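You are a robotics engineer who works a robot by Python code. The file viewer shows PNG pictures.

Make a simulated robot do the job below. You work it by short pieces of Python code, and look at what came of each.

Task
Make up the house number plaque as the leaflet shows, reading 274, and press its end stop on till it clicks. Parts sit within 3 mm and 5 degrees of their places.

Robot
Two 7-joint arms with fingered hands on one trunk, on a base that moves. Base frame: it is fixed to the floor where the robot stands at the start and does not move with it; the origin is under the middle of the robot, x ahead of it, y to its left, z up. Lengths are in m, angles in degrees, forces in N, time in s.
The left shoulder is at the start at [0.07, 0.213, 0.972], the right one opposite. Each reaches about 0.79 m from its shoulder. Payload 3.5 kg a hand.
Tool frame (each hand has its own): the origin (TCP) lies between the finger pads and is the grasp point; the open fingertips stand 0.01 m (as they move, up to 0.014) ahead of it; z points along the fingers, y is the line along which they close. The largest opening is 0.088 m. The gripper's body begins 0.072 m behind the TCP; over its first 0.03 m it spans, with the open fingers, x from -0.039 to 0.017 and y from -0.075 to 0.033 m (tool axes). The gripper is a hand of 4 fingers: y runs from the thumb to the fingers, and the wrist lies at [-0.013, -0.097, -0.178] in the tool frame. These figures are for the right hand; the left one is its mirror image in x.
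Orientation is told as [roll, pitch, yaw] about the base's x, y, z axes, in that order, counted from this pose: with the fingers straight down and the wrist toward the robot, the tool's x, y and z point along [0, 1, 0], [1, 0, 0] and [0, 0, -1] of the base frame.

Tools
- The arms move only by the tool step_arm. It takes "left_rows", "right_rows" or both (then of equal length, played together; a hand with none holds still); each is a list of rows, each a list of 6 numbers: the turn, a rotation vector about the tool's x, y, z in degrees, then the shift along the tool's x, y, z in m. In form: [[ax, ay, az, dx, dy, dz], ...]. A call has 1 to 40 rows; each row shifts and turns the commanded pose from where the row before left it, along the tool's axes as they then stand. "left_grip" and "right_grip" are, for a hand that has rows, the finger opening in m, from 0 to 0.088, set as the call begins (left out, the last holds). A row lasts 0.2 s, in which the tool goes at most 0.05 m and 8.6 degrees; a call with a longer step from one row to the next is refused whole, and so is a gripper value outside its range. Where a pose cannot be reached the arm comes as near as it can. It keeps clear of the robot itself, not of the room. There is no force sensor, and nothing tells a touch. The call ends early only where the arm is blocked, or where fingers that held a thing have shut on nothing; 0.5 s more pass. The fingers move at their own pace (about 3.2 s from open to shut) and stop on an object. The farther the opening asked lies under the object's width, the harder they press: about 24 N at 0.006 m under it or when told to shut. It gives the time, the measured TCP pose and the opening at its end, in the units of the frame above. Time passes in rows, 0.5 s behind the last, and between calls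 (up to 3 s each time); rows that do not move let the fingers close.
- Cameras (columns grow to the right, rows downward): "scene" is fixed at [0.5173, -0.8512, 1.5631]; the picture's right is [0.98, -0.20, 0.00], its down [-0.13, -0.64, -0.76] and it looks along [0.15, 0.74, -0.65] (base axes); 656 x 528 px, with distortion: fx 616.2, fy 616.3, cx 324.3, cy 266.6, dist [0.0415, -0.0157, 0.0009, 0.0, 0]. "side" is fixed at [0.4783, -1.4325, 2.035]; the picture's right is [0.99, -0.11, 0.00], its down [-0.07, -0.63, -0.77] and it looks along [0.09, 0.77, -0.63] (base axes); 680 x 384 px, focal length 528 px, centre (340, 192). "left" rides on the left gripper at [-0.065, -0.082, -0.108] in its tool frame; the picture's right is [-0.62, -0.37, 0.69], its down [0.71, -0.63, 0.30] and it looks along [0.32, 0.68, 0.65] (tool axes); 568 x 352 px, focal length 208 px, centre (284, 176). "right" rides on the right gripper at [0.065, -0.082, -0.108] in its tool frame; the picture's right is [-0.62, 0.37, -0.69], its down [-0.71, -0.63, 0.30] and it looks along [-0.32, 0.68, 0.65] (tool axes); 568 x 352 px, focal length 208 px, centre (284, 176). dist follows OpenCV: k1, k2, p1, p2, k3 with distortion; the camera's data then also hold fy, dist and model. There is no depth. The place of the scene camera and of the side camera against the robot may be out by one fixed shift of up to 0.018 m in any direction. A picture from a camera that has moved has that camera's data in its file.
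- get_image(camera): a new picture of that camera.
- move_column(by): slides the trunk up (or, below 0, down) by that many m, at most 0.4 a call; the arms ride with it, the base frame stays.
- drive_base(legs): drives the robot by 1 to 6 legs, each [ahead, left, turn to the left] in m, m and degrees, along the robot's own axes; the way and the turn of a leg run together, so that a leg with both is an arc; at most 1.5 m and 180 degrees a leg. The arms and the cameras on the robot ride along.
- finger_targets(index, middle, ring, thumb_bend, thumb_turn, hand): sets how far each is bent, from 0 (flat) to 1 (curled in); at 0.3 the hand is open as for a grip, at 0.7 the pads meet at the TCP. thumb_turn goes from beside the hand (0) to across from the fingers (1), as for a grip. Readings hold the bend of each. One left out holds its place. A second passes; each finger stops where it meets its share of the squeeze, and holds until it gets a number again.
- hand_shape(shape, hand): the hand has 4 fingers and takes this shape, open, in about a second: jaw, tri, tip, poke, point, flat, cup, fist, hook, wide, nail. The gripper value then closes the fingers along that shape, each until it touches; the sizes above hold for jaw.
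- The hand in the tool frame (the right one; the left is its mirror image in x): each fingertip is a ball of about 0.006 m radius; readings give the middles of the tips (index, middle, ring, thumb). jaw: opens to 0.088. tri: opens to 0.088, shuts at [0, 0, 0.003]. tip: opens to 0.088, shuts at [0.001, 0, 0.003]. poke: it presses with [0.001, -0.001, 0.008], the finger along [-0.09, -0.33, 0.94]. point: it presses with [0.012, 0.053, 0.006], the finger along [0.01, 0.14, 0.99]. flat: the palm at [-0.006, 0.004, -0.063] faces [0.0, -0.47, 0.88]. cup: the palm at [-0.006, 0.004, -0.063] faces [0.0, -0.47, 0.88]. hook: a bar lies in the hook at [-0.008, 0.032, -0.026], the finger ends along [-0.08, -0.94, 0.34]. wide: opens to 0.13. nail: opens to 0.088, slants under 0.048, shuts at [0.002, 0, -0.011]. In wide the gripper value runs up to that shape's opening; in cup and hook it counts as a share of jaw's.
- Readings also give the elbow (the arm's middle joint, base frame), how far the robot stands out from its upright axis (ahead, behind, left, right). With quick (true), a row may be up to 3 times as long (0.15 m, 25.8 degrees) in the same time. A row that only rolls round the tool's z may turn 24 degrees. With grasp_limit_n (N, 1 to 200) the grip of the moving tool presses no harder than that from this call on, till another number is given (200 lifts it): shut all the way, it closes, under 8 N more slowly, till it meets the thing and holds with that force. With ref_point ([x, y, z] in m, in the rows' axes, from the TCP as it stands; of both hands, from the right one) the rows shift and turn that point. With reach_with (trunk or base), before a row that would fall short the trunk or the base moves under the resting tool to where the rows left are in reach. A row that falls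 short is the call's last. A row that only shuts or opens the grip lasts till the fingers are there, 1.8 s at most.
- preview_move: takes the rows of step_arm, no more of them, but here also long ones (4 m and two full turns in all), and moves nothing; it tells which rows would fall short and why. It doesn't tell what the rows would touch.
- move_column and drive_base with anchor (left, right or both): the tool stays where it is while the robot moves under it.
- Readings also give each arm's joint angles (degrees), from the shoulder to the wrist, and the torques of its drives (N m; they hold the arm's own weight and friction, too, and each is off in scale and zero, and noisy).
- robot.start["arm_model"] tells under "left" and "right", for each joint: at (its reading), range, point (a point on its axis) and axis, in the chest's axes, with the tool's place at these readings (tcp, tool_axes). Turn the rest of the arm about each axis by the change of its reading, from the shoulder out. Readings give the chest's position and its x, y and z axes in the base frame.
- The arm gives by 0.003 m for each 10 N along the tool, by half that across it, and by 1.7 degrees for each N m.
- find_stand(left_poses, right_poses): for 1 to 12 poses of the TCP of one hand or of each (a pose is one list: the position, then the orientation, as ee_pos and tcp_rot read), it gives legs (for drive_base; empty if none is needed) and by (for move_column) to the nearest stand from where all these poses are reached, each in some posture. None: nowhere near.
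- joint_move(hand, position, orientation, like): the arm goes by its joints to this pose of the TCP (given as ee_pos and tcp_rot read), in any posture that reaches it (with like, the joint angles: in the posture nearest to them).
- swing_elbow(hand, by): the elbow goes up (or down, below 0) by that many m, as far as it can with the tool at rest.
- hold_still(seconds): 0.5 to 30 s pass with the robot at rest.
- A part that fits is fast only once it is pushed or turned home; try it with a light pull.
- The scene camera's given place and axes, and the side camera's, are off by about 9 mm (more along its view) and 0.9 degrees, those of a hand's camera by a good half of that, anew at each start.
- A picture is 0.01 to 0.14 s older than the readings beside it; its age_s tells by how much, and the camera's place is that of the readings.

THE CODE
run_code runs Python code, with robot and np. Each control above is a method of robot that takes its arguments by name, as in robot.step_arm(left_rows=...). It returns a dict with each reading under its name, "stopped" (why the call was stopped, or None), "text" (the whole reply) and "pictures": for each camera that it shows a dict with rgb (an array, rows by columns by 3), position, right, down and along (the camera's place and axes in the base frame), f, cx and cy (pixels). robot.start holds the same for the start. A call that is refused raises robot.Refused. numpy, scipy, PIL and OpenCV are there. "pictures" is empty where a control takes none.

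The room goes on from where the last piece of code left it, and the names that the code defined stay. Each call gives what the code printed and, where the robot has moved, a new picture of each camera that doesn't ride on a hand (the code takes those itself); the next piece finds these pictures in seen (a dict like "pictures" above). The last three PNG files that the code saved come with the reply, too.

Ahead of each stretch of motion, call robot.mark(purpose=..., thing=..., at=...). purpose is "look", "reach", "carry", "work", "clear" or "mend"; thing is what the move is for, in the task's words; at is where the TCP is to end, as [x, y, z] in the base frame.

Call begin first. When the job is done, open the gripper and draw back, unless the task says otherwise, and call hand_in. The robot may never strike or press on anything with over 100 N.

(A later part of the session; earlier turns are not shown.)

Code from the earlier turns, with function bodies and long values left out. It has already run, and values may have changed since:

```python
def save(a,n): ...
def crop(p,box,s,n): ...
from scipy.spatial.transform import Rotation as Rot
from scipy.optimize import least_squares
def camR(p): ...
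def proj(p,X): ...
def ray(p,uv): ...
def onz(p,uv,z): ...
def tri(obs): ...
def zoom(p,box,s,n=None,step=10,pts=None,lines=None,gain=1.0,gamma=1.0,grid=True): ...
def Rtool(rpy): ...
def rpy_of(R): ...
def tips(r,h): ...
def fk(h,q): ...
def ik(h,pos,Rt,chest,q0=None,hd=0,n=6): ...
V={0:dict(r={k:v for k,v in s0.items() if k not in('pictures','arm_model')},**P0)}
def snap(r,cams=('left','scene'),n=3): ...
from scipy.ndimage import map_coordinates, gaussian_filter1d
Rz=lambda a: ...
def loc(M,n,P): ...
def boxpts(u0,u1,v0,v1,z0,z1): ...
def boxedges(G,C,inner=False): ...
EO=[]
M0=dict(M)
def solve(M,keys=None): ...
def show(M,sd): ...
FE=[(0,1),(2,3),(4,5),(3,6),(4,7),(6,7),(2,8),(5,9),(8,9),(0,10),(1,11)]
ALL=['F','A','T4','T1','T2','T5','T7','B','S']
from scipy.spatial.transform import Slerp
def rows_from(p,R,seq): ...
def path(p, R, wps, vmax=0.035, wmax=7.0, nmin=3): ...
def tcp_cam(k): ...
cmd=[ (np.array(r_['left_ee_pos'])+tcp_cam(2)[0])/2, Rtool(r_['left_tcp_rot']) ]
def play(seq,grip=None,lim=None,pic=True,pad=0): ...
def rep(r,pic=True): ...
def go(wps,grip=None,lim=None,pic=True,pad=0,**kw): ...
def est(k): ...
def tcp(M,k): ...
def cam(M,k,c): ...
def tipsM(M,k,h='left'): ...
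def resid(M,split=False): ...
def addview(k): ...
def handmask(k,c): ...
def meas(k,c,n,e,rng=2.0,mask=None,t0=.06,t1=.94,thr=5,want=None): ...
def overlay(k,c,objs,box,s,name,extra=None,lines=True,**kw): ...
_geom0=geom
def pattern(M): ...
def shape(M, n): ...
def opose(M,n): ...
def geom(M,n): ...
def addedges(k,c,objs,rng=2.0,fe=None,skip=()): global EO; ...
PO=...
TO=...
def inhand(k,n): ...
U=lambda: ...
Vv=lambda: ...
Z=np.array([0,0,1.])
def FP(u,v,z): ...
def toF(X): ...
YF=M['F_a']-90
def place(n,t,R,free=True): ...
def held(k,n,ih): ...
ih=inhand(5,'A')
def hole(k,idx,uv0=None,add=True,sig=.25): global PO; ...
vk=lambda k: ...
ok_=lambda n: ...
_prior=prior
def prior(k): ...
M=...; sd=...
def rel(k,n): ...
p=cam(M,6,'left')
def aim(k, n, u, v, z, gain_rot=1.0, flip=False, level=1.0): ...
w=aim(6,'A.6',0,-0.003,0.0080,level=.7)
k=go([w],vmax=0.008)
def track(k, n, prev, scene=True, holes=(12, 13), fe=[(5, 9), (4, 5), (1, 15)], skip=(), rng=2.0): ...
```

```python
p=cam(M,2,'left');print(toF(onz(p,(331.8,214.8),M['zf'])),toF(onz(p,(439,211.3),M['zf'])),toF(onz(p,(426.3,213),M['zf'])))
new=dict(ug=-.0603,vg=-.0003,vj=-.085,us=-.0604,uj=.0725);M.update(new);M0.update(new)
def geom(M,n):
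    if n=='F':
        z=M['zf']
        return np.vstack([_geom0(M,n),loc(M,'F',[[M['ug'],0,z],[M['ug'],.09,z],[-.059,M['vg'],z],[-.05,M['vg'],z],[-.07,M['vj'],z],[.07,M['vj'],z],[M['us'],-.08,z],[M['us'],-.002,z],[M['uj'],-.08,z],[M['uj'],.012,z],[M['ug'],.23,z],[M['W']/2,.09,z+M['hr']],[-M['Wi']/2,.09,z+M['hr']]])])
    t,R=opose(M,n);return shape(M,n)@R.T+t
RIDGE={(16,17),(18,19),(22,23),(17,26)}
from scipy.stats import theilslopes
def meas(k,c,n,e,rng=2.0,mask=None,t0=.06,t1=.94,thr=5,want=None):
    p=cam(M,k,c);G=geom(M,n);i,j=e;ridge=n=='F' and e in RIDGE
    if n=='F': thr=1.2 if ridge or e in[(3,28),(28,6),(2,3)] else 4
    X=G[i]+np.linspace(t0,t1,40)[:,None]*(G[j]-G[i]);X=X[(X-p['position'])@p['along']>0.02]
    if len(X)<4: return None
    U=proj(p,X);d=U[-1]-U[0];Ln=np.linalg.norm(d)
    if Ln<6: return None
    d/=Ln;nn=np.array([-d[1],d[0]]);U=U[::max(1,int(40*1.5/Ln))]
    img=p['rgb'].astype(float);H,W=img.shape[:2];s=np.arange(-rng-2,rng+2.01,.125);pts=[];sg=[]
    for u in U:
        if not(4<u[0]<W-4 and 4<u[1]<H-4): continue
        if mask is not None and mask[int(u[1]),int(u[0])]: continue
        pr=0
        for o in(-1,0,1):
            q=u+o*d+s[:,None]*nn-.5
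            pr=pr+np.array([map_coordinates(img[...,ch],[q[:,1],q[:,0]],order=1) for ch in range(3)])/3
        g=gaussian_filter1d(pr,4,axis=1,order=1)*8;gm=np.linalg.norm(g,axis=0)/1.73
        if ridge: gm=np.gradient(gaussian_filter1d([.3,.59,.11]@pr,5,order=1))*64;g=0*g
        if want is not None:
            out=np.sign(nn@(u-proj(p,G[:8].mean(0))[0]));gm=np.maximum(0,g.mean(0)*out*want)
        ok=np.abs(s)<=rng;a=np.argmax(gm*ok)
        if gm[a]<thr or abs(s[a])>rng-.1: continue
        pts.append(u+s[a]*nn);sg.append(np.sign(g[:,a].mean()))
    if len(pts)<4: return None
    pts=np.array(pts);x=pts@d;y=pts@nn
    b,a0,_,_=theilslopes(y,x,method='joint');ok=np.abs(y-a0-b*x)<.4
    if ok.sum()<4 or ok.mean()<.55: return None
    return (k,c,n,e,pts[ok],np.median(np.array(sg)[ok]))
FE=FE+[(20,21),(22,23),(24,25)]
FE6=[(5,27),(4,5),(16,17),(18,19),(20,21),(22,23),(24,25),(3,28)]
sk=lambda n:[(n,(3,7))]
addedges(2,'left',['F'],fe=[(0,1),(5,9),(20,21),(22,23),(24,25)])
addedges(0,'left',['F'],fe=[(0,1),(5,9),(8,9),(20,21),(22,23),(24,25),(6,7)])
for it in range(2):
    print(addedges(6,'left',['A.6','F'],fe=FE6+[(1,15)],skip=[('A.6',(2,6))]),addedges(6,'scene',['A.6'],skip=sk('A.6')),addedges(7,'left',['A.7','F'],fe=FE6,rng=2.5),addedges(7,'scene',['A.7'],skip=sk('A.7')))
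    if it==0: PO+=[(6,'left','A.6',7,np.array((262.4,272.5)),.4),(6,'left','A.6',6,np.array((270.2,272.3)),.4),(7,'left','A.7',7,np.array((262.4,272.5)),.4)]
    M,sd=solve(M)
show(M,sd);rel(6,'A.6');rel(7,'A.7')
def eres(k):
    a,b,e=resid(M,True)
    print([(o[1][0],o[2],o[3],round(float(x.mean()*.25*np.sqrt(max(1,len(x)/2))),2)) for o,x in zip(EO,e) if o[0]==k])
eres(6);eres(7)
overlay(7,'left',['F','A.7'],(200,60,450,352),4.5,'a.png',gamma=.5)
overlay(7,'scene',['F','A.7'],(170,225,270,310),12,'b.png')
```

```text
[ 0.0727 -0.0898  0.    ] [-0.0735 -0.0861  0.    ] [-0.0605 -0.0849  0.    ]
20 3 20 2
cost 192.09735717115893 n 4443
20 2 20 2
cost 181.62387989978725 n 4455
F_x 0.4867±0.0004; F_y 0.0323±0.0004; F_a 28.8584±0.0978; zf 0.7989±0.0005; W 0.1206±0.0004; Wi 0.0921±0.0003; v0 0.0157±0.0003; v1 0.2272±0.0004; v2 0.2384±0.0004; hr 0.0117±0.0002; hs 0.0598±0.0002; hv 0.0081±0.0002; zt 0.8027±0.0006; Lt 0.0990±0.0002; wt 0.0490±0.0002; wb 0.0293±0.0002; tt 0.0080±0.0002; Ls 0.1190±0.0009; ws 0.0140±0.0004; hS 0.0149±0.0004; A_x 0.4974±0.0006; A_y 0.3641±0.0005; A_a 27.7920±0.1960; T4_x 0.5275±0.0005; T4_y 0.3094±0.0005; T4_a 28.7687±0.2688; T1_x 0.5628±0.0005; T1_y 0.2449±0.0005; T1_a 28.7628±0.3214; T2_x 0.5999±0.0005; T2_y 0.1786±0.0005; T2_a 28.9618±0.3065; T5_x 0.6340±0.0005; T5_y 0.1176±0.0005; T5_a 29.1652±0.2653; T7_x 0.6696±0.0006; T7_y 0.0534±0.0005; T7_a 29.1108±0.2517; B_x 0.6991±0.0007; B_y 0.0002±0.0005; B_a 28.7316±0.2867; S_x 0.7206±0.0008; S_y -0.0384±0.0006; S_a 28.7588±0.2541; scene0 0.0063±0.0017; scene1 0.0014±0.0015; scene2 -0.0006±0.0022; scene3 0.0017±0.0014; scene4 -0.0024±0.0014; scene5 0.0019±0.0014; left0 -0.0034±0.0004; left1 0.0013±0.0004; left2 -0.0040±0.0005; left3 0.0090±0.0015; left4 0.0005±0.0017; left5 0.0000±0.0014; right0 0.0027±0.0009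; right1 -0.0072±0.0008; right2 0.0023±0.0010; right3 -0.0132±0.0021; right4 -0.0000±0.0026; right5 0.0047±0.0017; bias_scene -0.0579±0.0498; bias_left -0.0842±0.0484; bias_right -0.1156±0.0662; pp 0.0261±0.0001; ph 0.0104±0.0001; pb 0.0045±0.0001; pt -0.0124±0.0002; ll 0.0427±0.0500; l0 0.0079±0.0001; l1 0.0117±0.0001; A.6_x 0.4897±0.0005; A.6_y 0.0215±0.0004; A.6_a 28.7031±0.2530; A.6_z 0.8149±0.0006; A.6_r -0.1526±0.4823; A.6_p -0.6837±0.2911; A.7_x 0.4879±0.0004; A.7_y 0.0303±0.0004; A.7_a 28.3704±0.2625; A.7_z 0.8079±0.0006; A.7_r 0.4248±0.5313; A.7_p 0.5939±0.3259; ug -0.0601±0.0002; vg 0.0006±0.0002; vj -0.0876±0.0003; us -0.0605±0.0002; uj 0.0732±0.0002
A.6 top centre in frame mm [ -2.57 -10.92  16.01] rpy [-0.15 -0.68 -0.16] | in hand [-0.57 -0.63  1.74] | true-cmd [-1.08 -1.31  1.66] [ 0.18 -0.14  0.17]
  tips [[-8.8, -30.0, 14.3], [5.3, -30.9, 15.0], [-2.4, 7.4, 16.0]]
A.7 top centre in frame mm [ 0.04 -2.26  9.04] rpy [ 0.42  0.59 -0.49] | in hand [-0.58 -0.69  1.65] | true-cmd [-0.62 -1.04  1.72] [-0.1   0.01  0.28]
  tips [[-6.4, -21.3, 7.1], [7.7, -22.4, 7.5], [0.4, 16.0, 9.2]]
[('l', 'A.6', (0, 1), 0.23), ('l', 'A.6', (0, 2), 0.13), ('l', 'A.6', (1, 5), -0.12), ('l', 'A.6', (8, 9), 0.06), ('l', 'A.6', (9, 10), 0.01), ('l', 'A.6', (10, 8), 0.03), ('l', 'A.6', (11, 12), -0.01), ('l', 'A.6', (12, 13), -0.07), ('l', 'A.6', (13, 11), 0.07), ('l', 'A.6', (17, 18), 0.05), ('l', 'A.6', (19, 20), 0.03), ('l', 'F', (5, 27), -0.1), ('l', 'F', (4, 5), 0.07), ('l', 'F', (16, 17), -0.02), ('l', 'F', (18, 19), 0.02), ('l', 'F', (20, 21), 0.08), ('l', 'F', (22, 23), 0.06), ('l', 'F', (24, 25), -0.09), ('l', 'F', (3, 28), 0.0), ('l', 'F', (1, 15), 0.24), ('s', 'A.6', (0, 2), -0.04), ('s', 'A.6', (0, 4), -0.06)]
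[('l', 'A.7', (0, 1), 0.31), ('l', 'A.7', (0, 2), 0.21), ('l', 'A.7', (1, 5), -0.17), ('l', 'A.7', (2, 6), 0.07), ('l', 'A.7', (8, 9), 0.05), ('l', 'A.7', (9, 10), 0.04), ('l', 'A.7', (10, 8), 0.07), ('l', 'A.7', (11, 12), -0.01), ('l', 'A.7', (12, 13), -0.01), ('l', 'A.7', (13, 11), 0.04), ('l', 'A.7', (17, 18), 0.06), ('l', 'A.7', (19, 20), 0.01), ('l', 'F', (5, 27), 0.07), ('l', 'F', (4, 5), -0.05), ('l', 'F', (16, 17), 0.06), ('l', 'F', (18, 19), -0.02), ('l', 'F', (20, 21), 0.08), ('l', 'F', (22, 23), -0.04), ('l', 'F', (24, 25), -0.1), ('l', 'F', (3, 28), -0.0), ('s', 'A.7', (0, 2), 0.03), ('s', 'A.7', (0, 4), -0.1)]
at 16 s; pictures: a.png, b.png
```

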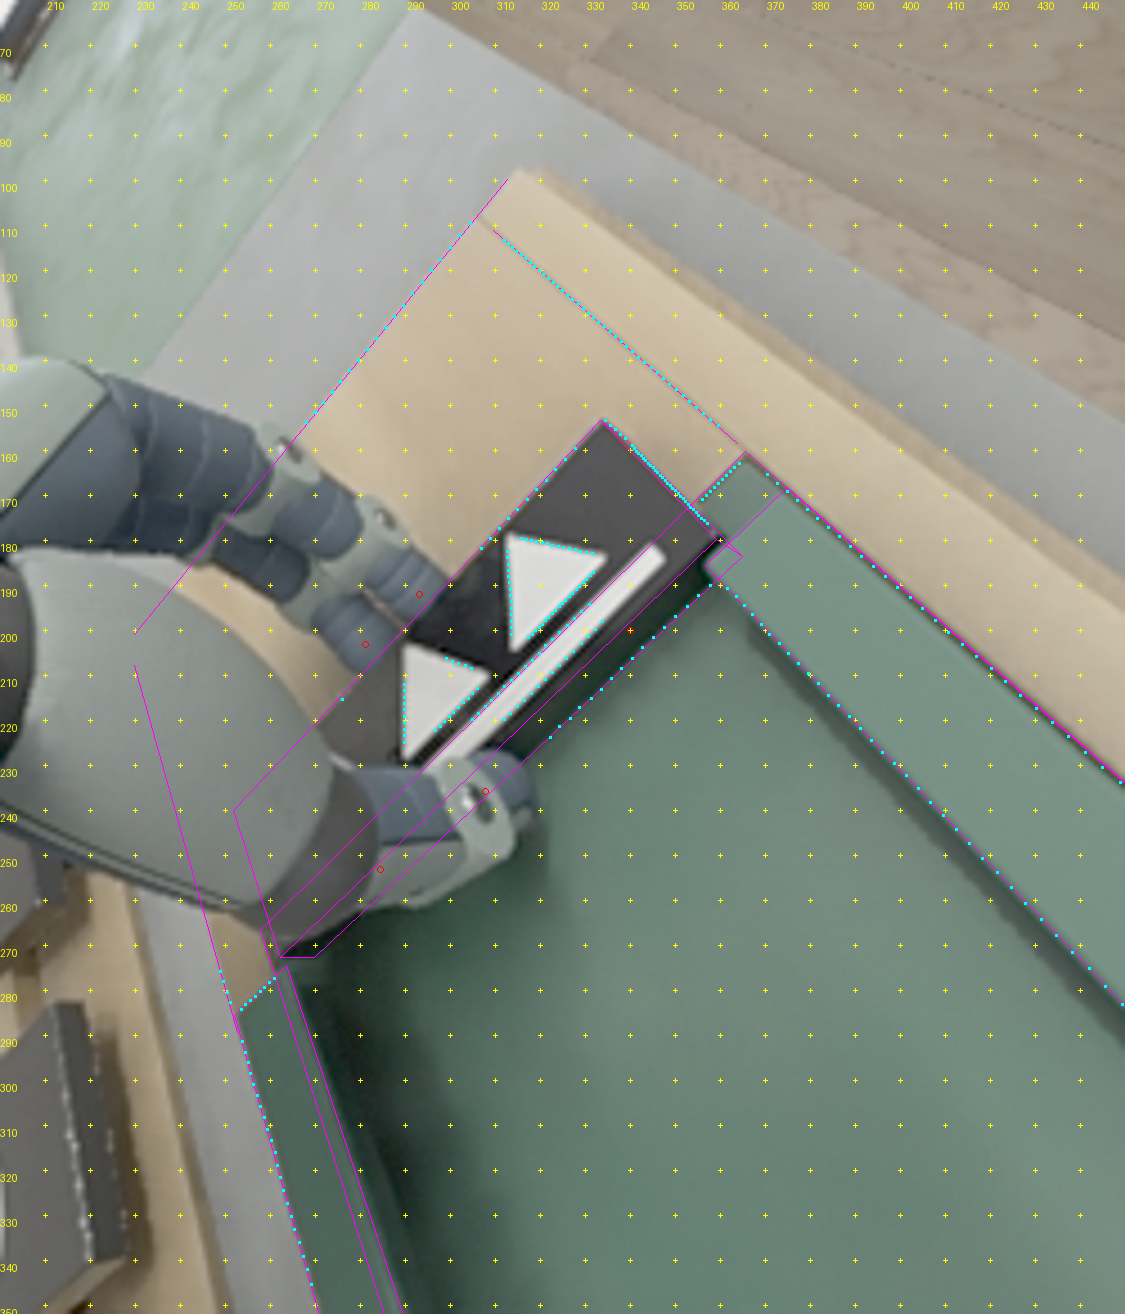

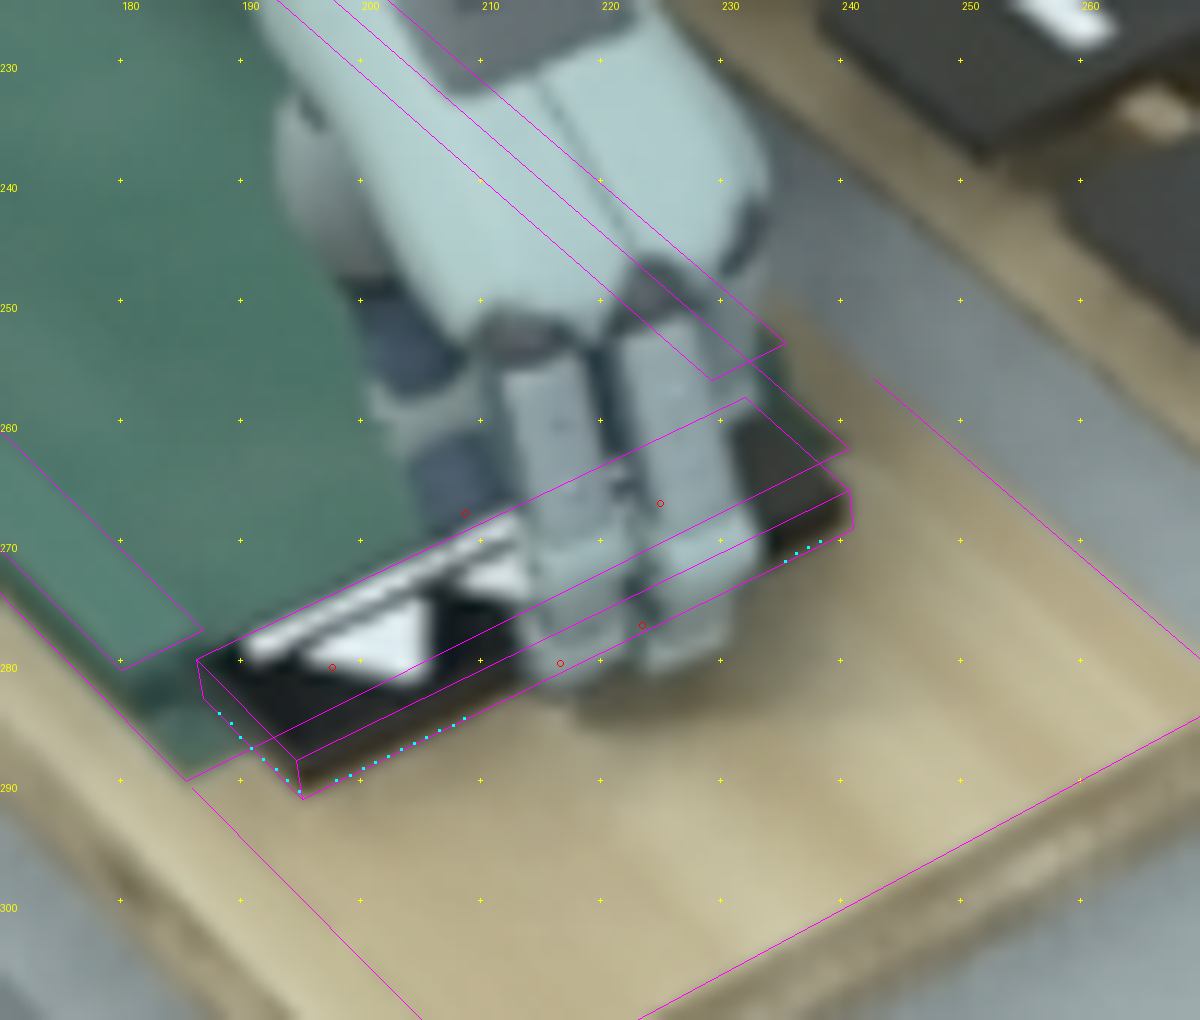

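```python
robot.mark(purpose='work',thing='first border tile',at=FP(0,0.212,0.809).tolist())
w=aim(7,'A.7',0,-0.0015,0.0078,level=.8,gain_rot=.8);print(w)
Rw=Rtool(w[1]);seq=[(w[0],Rw)]+[(w[0]+d*Vv(),Rw) for d in(.0005,.002,.004,.007,.009)]
k=play(seq)
def track(k,n,prev,scene=True,holes=(),fe=FE6,skip=(),rng=2.,ih=None):
    ih=ih or inhand(*prev);addview(k)
    d=tcp(M,prev[0])[0]-V[prev[0]]['cmd'][0]+V[k]['cmd'][0]-est(k)[0]
    for i in range(3): M[f'left_{k}_{i}']=d[i]*.6;M0[f'left_{k}_{i}']=d[i]*.5
    for h in holes: hole(k,h,sig=.25 if h==12 else .4)
    addedges(k,'left',['F'],fe=fe,rng=2.5)
    lsolve(k,vk(k));held(k,n,ih)
    for it in range(3):
        addedges(k,'left',[n,'F'],fe=fe,skip=skip,rng=rng)
        if scene: addedges(k,'scene',[n],skip=[(n,(3,7))] if n[0]=='A' else ())
        lsolve(k,vk(k)+ok_(n))
    rel(k,n);eres(k)
def lsolve(k,keys):
    global EO,PO,TO
    import io,contextlib
    s=EO,PO,TO;EO,PO,TO=[[o for o in x if o[0]==k] for x in s]
    try:
        with contextlib.redirect_stdout(io.StringIO()): m,sd=solve(M,keys)
        M.update(m)
    finally: EO,PO,TO=s
    return sd
track(k,f'A.{k}',(7,'A.7'))
overlay(k,'left',['F',f'A.{k}'],(220,100,420,320),6,'a.png',gamma=.5)
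zoom(V[k]['left'],(220,100,420,320),6,'b.png',gamma=.5,grid=False)
```

```text
(array([0.4889, 0.0317, 0.8066]), array([ -0.7036,   0.2839, -61.4719]))
view 8 t 17.8 cmd [0.4846 0.0396 0.8066] [ -0.7   0.3 -61.5] | read-cmd mm [ 0.3 -2.7  0.4] cam-cmd [ 0.5 -1.   2.8] rot [-0.7, 0.1, -61.5] open 0.0265 stop None
   tips [[-0.0068, 0.0184, 0.0035], [0.0073, 0.0194, 0.0028], [0.0217, -0.0038, -0.055], [-0.0004, -0.019, 0.0017]] bend [0.58, 0.59, 1.0, 0.58, 1.0]
   q [99.3, 78.1, 58.5, 129.2, 33.1, 15.4, -89.3] tq [6.73, -1.62, 5.14, 1.18, -0.61, -0.08, -0.03] chest z 1.1212
A.8 top centre in frame mm [-0.07  6.48  8.19] rpy [-0.27 -0.02 -0.05] | in hand [-0.58 -0.83  1.44] | true-cmd [-0.12 -2.1   1.9 ] [ 0.05 -0.14 -0.04]
  tips [[-6.4, -12.7, 6.2], [7.7, -13.8, 6.7], [0.2, 24.6, 8.0]]
[('l', 'A.8', (0, 1), 0.33), ('l', 'A.8', (0, 2), 0.17), ('l', 'A.8', (1, 5), -0.04), ('l', 'A.8', (2, 6), 0.15), ('l', 'A.8', (8, 9), -0.03), ('l', 'A.8', (9, 10), -0.04), ('l', 'A.8', (10, 8), 0.09), ('l', 'A.8', (11, 12), -0.03), ('l', 'A.8', (12, 13), -0.01), ('l', 'A.8', (13, 11), 0.02), ('l', 'A.8', (17, 18), 0.01), ('l', 'A.8', (19, 20), 0.07), ('l', 'F', (5, 27), -0.03), ('l', 'F', (16, 17), 0.05), ('l', 'F', (18, 19), -0.07), ('l', 'F', (20, 21), 0.07), ('l', 'F', (22, 23), -0.01), ('l', 'F', (3, 28), -0.03), ('s', 'A.8', (0, 2), -0.14), ('s', 'A.8', (0, 4), -0.01)]
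at 18 s; pictures: scene, side, a.png, b.png
```

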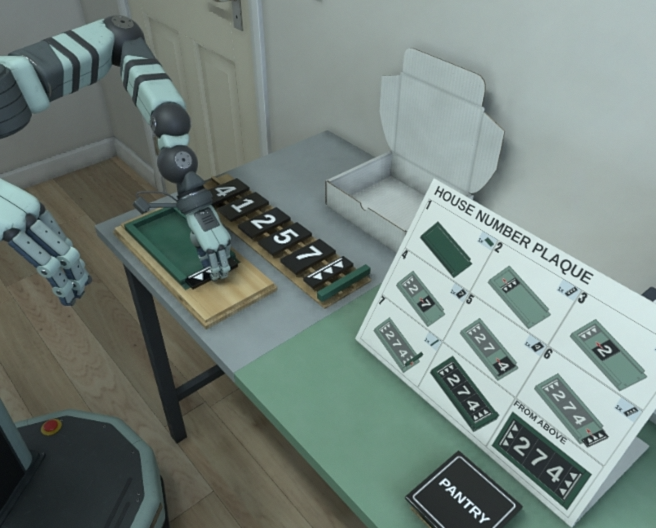

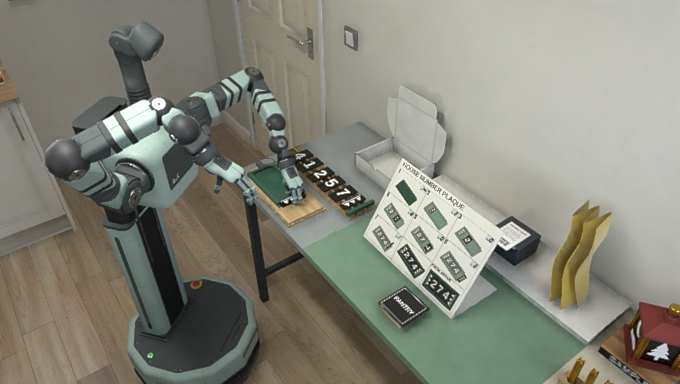

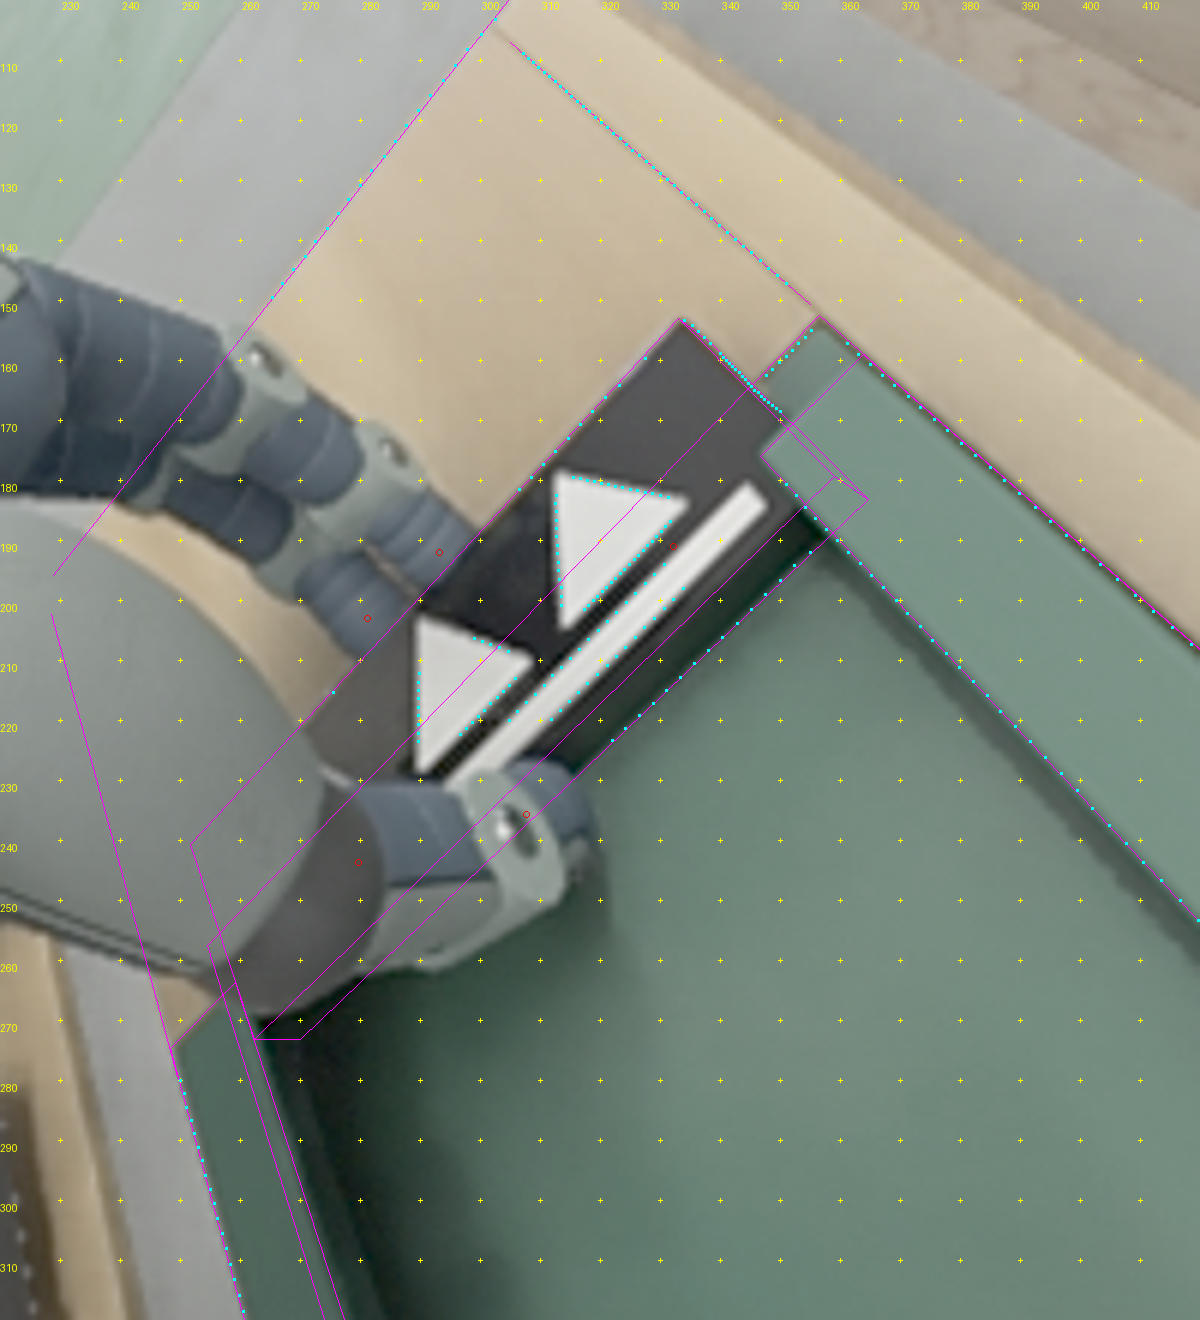

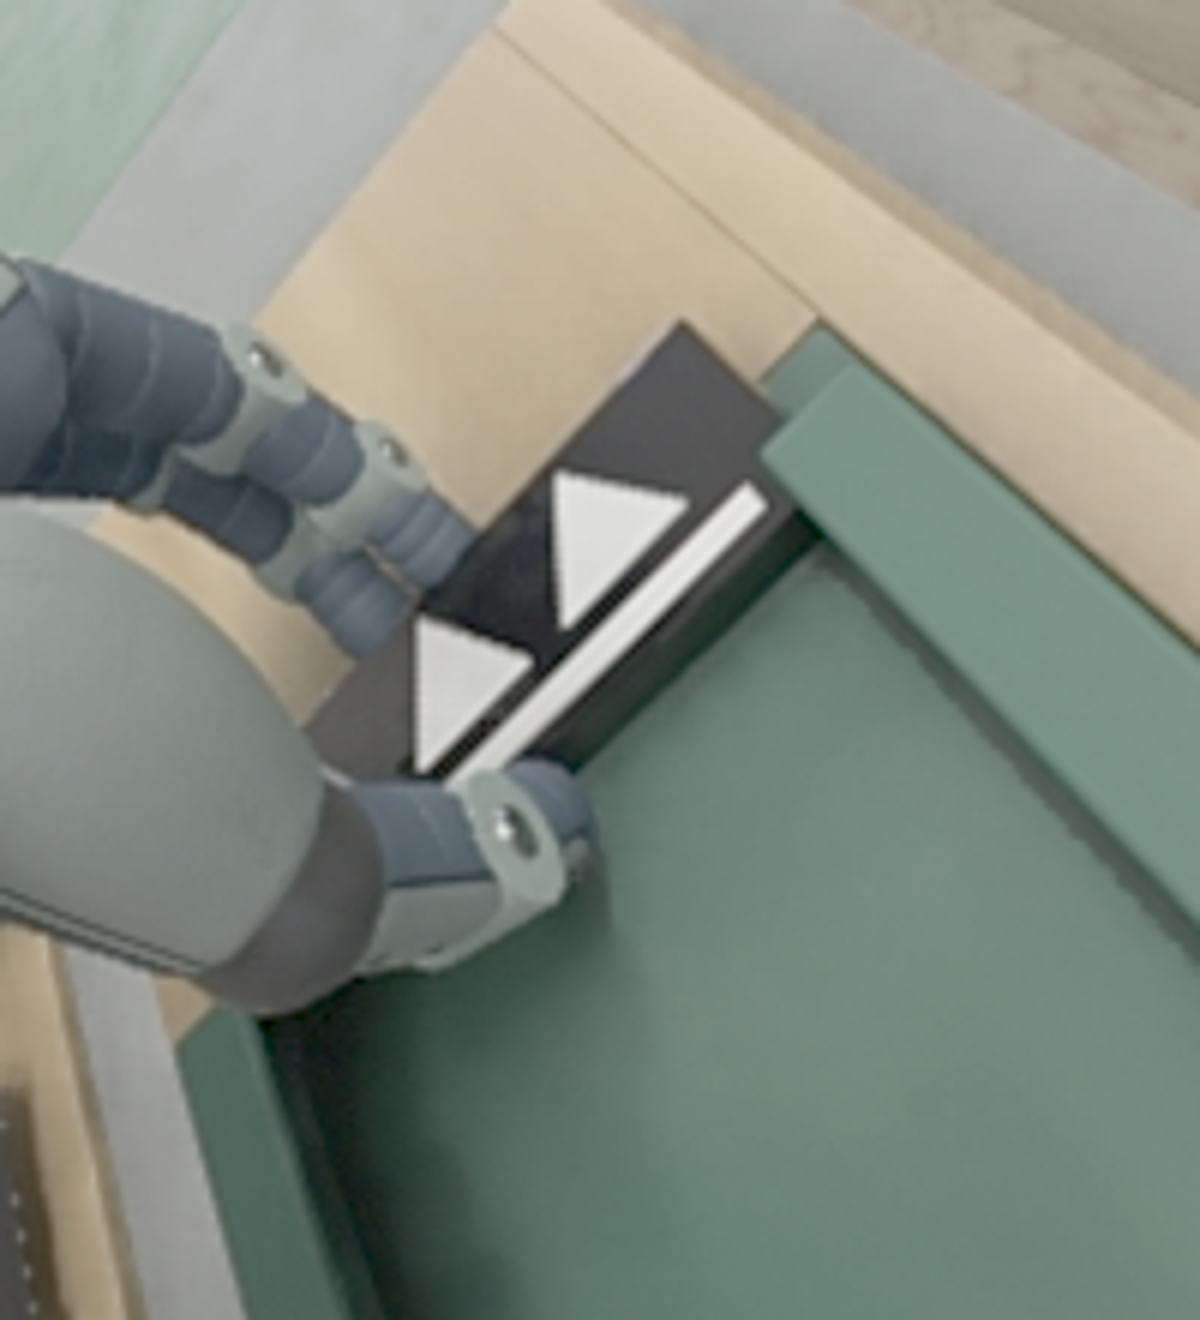

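```python
def ease(n,ramp=2.6):
    v=np.minimum(1,np.minimum(np.arange(n)+.6,np.arange(n)[::-1]+.6)/ramp);return np.cumsum(v)/v.sum()
def slide(d,n=4,dz=0.,du=0.):
    return [(cmd[0]+f*d*Vv()+dz*Z+du*U(),cmd[1]) for f in ease(n,1.6)]
def push_seq(k,v_end,y_open,off0,off1,tilt=14,h=0.0070,step=0.02,zt1=0.0032):
    # two fingertips follow the channel's middle while the hand opens and tips the thumb up
    T=np.array(V[k]['r']['left_fingertips'])[:2];tp=np.array([T[:,0].mean(),T[:,1].min(),T[:,2].max()])
    c0,Rc=V[k]['cmd'];f0=toF(c0+off0+Rc@tp);D=v_end-f0[1]
    tail=[.008,.004,.002,.001];head=[.002,.005,.010];mid=D-sum(tail)-sum(head)
    if mid>0.006:
        m=int(np.ceil(mid/step));st=head+[mid/m]*m+tail
    else:
        st=np.array(head+tail);st=st*D/st.sum()
    s=np.cumsum(st);seq=[];Rl=Rtool([0,0,M['F_a']-90]);sl=Slerp([0,1],Rot.from_matrix([Rc,Rot.from_rotvec(np.radians(tilt)*U()).as_matrix()@Rl]))
    nt=min(7,len(s)-3)
    for i,x in enumerate(s):
        a=min(1,(i+1)/nt);R=sl(a).as_matrix();y=min(y_open,tp[1]+0.01375*(0.2*(i+1)+.1));b=(y-tp[1])/(y_open-tp[1])
        t=np.array([tp[0]*(1-b),y,tp[2]*(1-b)+zt1*b]);off=off0+(off1-off0)*x/D
        seq.append((FP(f0[0]*(1-a),f0[1]+x,M['zf']+f0[2]+(h-f0[2])*min(1,(i+1)/3))-R@t-off,R))
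    return seq
k=play(slide(0.032,dz=0.0004),pic=False)
off0=np.array([-.0006,-.0012,.0016]);off1=np.array([-.001,-.001,.0014])
seq=push_seq(k,0.1905,0.0365,off0,off1)
print(len(seq),[ (toF(p+off1+R@[0,-.0375,.002])*1e3).round(0).tolist() for p,R in seq[::3]])
held(k,f'A.{k}',inhand(8,'A.8'))
overlay(k,'left',['F',f'A.{k}'],(220,100,420,320),4,'a.png',gamma=.5)
```

```text
view 9 t 19.0 cmd [0.4691 0.0676 0.807 ] [ -0.7   0.3 -61.5] | read-cmd mm [-1.  -1.7  1.4] cam-cmd [-0.6 -1.1  2. ] rot [-0.7, 0.2, -61.5] open 0.0242 stop None
   tips [[-0.0068, 0.0184, 0.0035], [0.0076, 0.0182, 0.0032], [0.0217, -0.0038, -0.055], [-0.0011, -0.0198, 0.0034]] bend [0.58, 0.59, 1.0, 0.59, 1.0]
   q [100.4, 86.2, 57.7, 132.4, 34.9, 13.9, -94.0] tq [6.53, -2.56, 5.62, 1.23, -0.85, -0.25, 0.06] chest z 1.1211
14 [[0.0, 83.0, 10.0], [0.0, 125.0, 18.0], [-0.0, 188.0, 26.0], [-0.0, 247.0, 26.0], [-0.0, 261.0, 26.0]]
at 19 s; pictures: scene, side, a.png
```

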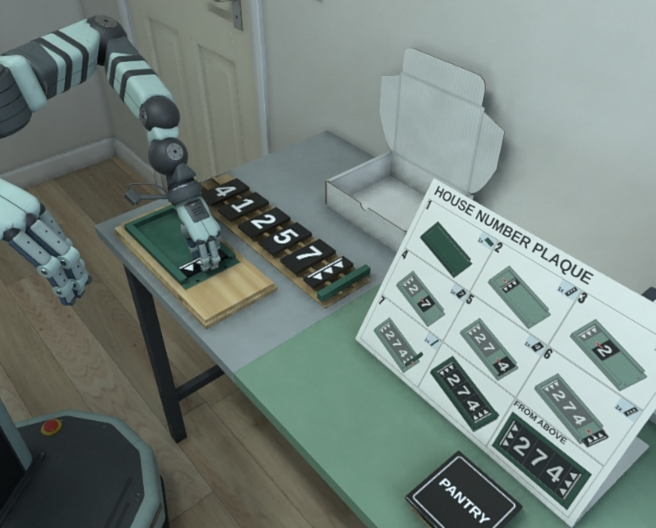

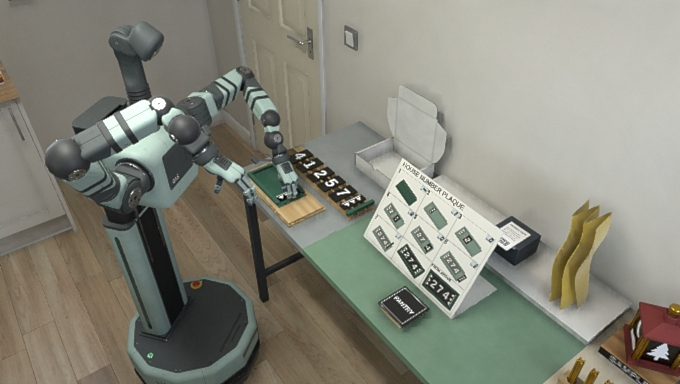

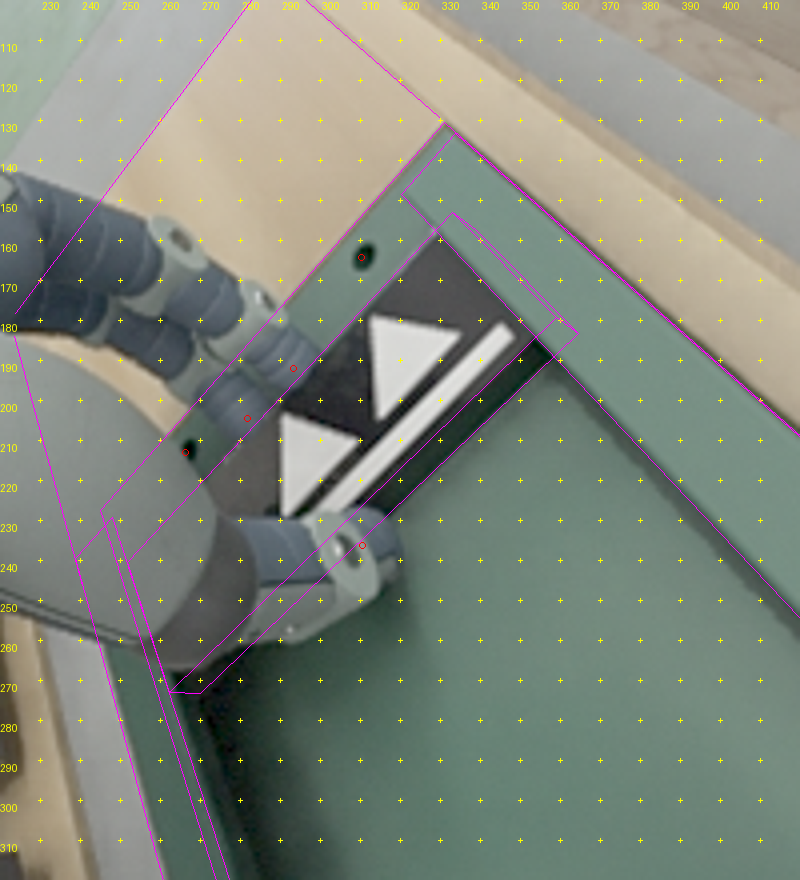

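```python
seq=push_seq(9,0.1912,0.0365,off0,off1)
k=play(seq,grip=0.061)
FEin=[(5,27),(16,17),(17,26),(20,21),(22,23),(3,28),(28,6),(27,9),(0,1)]
def flat(k,n,v,fe=FEin,flip=False,skip=(),holes=(),scene=False,u=0):
    addview(k)
    for it in range(2):
        for h in holes: hole(k,h,sig=.3)
        addedges(k,'left',['F'],fe=fe,rng=2.5);lsolve(k,vk(k))
    place(n,FP(u,v,0),Rz(M['F_a']+180*flip),free=False)
    for it in range(3):
        addedges(k,'left',[n],skip=[(n,e) for e in [(0,1),(0,2),(1,3),(2,3),(4,5),(4,6),(5,7),(6,7)]]+list(skip),rng=2.5 if it==0 else 1.5)
        lsolve(k,vk(k)+ok_(n))
    rel(k,n);eres(k)
flat(k,f'A.{k}',0.212,skip=[(f'A.{k}',(2,6))])
overlay(k,'left',['F',f'A.{k}'],(220,100,420,320),6,'a.png',gamma=.5)
zoom(V[k]['left'],(220,100,420,320),6,'b.png',gamma=.5,grid=False)
```

```text
view 10 t 22.3 cmd [0.3787 0.2311 0.8164] [  0.   14.  -61.1] | read-cmd mm [ 0.1 -0.7  0.1] cam-cmd [-0.5 -1.   1.7] rot [-0.2, 14.1, -61.2] open 0.0636 stop None
   tips [[-0.0074, 0.0371, 0.004], [0.0068, 0.0367, 0.0031], [0.021, -0.0059, -0.047], [-0.001, -0.0365, 0.0032]] bend [0.42, 0.42, 0.95, 0.41, 0.99]
   q [103.4, 120.8, 71.4, 139.6, 68.9, 1.9, -110.6] tq [-0.91, -2.44, 4.71, 0.65, -0.54, -0.01, -0.06] chest z 1.1225
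A.10 top centre in frame mm [  0.17 212.55   8.  ] rpy [0.   0.   0.04] | in hand [-0.96 15.66  7.49] | true-cmd [-0.01 -0.37  1.54] [-0.19  0.09 -0.09]
  tips [[-6.3, 190.9, 6.2], [7.9, 191.1, 7.1], [0.2, 262.1, 24.9]]
[('l', 'F', (5, 27), -0.0), ('l', 'F', (16, 17), 0.44), ('l', 'F', (17, 26), 0.25), ('l', 'F', (20, 21), 0.03), ('l', 'F', (22, 23), 0.11), ('l', 'F', (3, 28), -0.54), ('l', 'F', (28, 6), -0.29), ('l', 'F', (0, 1), 0.04), ('l', 'A.10', (1, 5), -0.09), ('l', 'A.10', (8, 9), 0.04), ('l', 'A.10', (9, 10), -0.03), ('l', 'A.10', (10, 8), 0.03), ('l', 'A.10', (11, 12), -0.0), ('l', 'A.10', (12, 13), 0.05), ('l', 'A.10', (13, 11), -0.11), ('l', 'A.10', (16, 14), 0.09), ('l', 'A.10', (17, 18), -0.07), ('l', 'A.10', (19, 20), -0.12)]
at 22 s; pictures: scene, side, a.png, b.png
```

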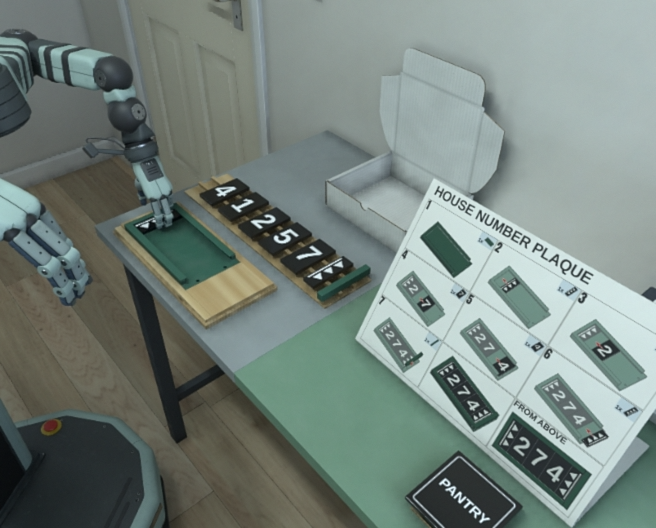

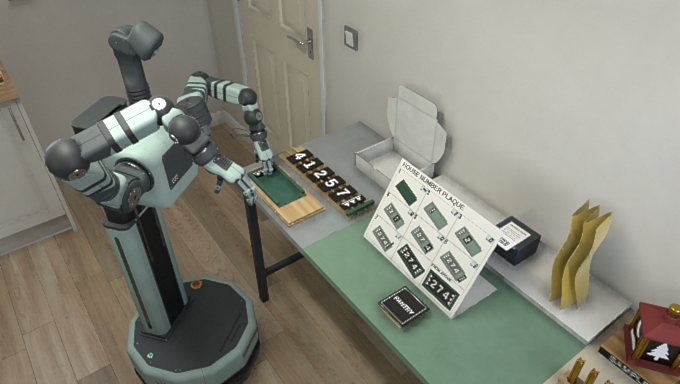

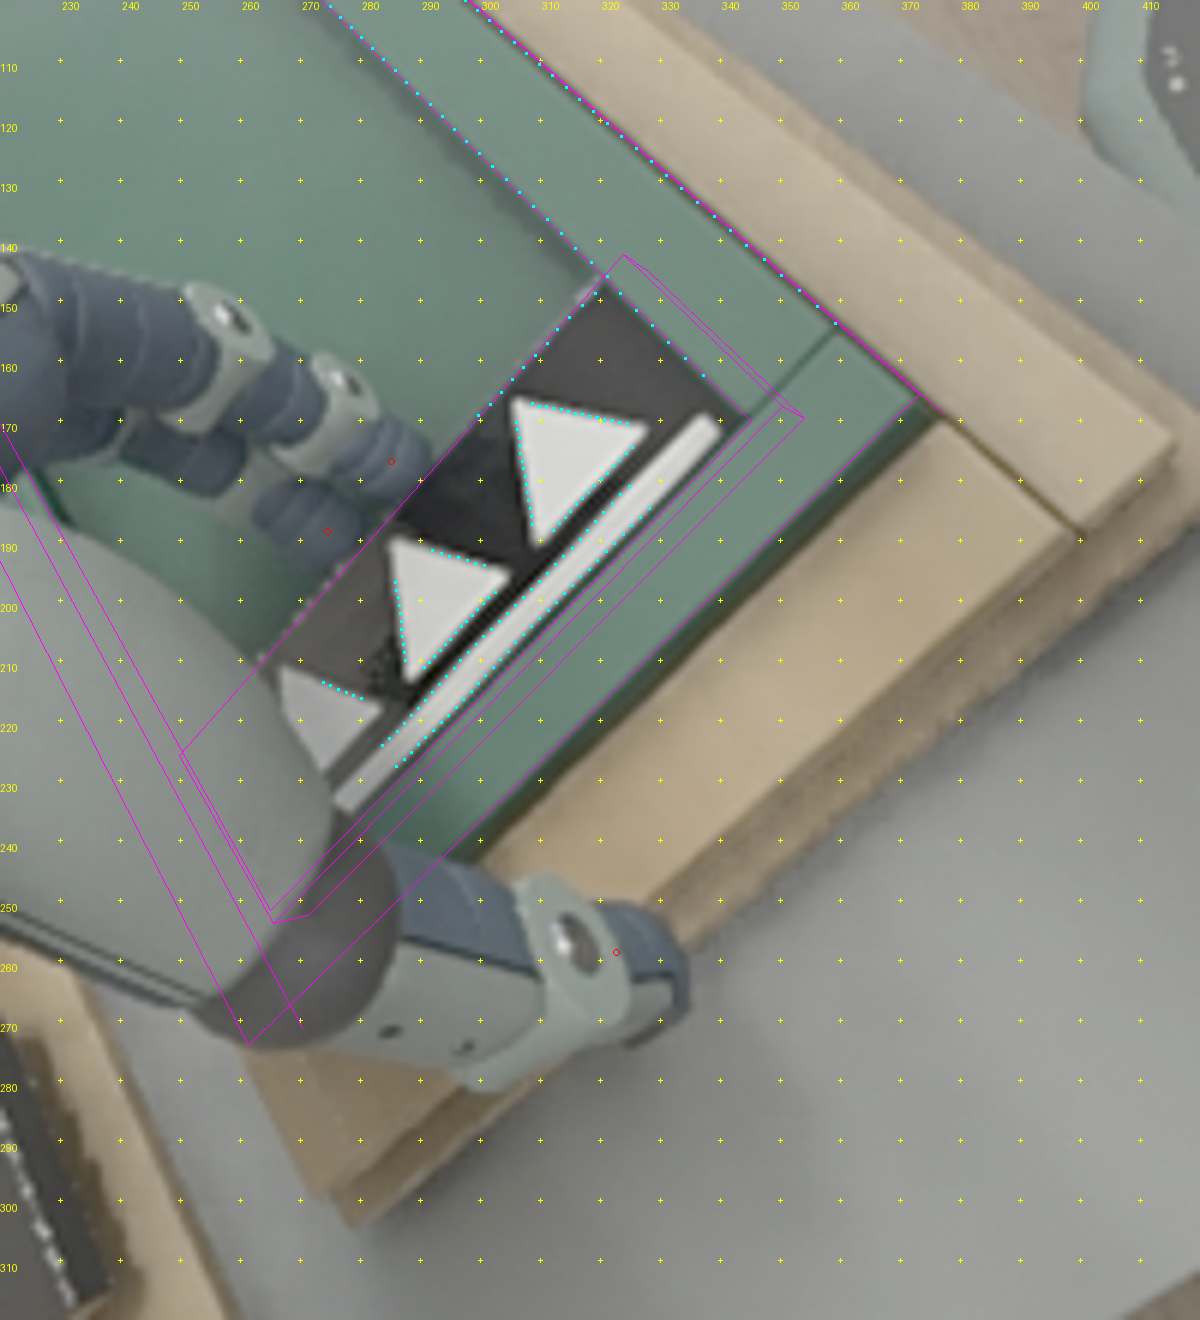

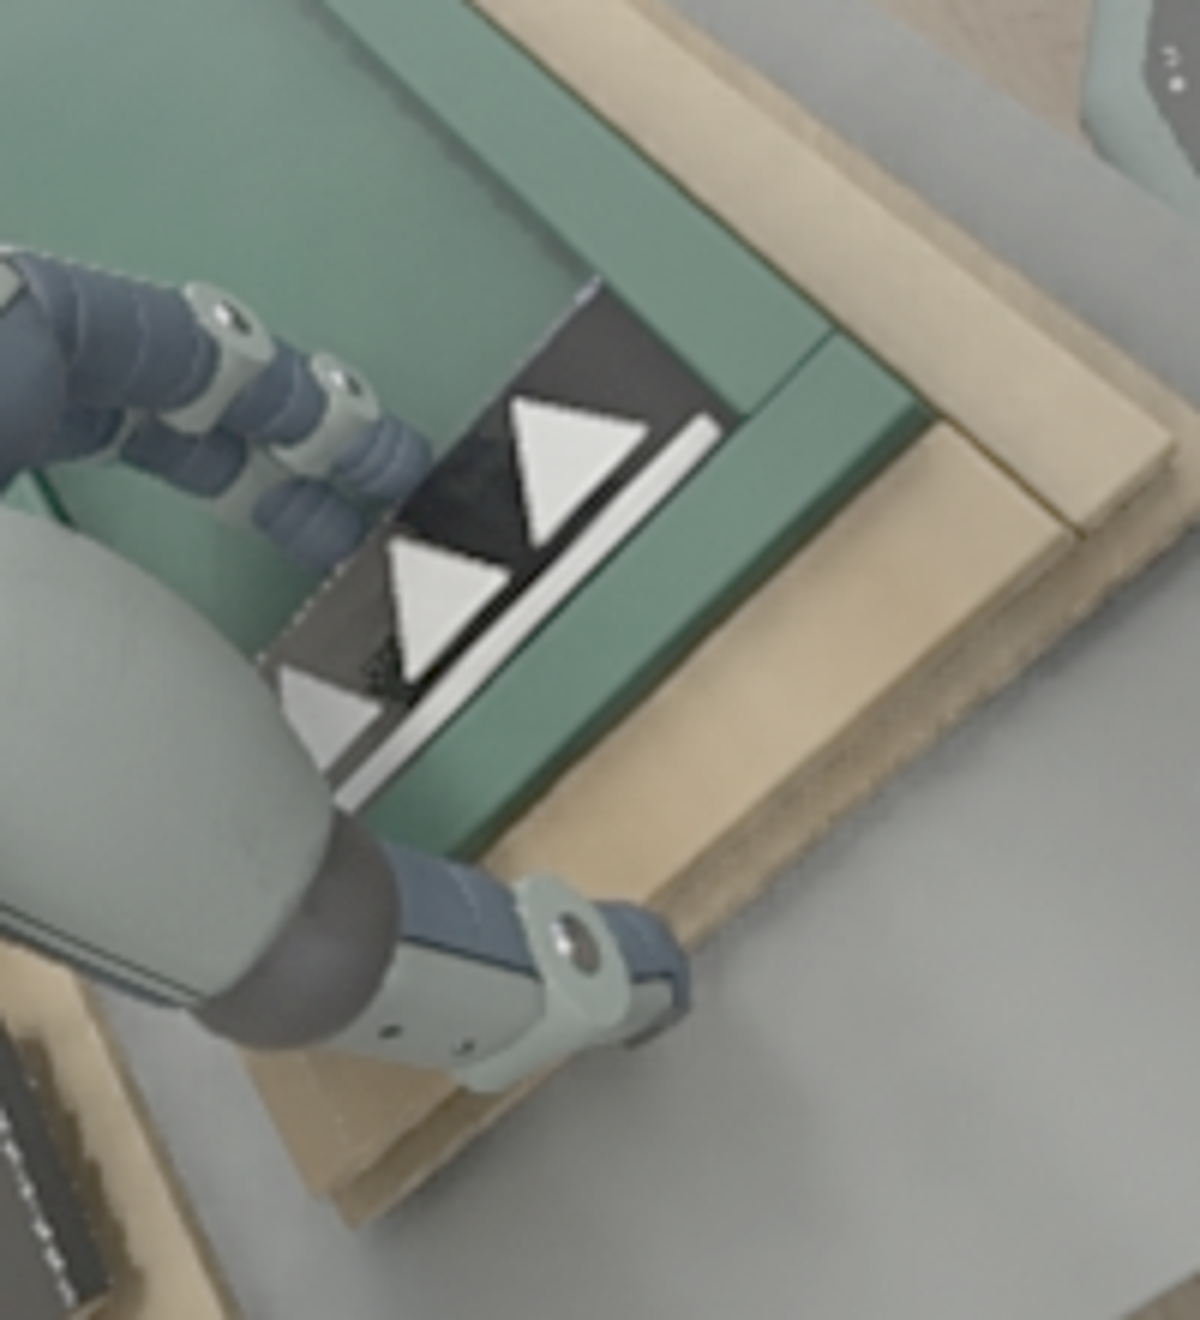

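```python
EO=[o for o in EO if o[0]!=10]
offr=np.array([-.0010,-.0008,.0012])
def reach(n,thing,dz=0.0018,grip=None,top=0.85,back=0.003):
    t,R=opose(M,n);g=t+dz*Z-offr;y=[0,0,M[n+'_a']-90];a=rpy_of(cmd[1])
    robot.mark(purpose='reach',thing=thing,at=(t+dz*Z).tolist())
    mid=(cmd[0]+g)/2;mid[2]=top+.008
    return go([(cmd[0]-back*Vv()+0.003*Z,a),(cmd[0]-(back+.002)*Vv()+0.022*Z,a),(mid,(a+y)/2),(g+0.024*Z,y),(g,y)],grip=grip,vmax=0.028)
def onrack(k,n,others):
    addview(k)
    for it in range(3):
        addedges(k,'left',[n]+others+['F'],fe=[(5,27),(27,9),(24,25),(20,21),(0,1)],rng=2.5 if it==0 else 1.8);lsolve(k,vk(k))
    print('in hand',(inhand(k,n)[0]*1e3).round(2),'true-cmd',((tcp(M,k)[0]-V[k]['cmd'][0])*1e3).round(2));eres(k)
k=reach('T2','tile 2')
onrack(k,'T2',['T1','T5'])
overlay(k,'left',ALL,(200,60,480,330),4.5,'a.png',gamma=.5)
```

```text
view 11 t 25.1 cmd [0.6009 0.1794 0.8033] [  0.   0. -61.] | read-cmd mm [-0.6 -2.1  1.5] cam-cmd [-1.4 -0.4  1.4] rot [-0.1, -0.1, -61.1] open 0.0636 stop None
   tips [[-0.0074, 0.0371, 0.004], [0.0068, 0.0367, 0.0031], [0.021, -0.0059, -0.047], [-0.001, -0.0365, 0.0032]] bend [0.42, 0.42, 0.95, 0.41, 0.99]
   q [95.6, 84.7, 65.9, 96.5, 37.7, -14.5, -112.6] tq [7.29, -1.12, 6.48, 0.16, -0.88, -0.1, -0.04] chest z 1.1209
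in hand [ 0.27 -0.77  1.76] true-cmd [-0.88 -1.59  1.17]
[('l', 'T2', (0, 1), 0.2), ('l', 'T2', (0, 2), 0.4), ('l', 'T2', (1, 5), -0.36), ('l', 'T2', (2, 6), -0.45), ('l', 'T2', (5, 7), -0.16), ('l', 'T2', (6, 7), -0.02), ('l', 'T1', (0, 2), 0.66), ('l', 'T1', (1, 5), 0.49), ('l', 'T1', (5, 7), -0.25), ('l', 'T5', (0, 1), 0.61), ('l', 'T5', (0, 2), 0.05), ('l', 'T5', (1, 5), 0.44), ('l', 'F', (5, 27), -0.66), ('l', 'F', (27, 9), -0.44), ('l', 'F', (24, 25), 1.26), ('l', 'F', (20, 21), 0.34), ('l', 'F', (0, 1), -0.81)]
at 25 s; pictures: scene, side, a.png
```

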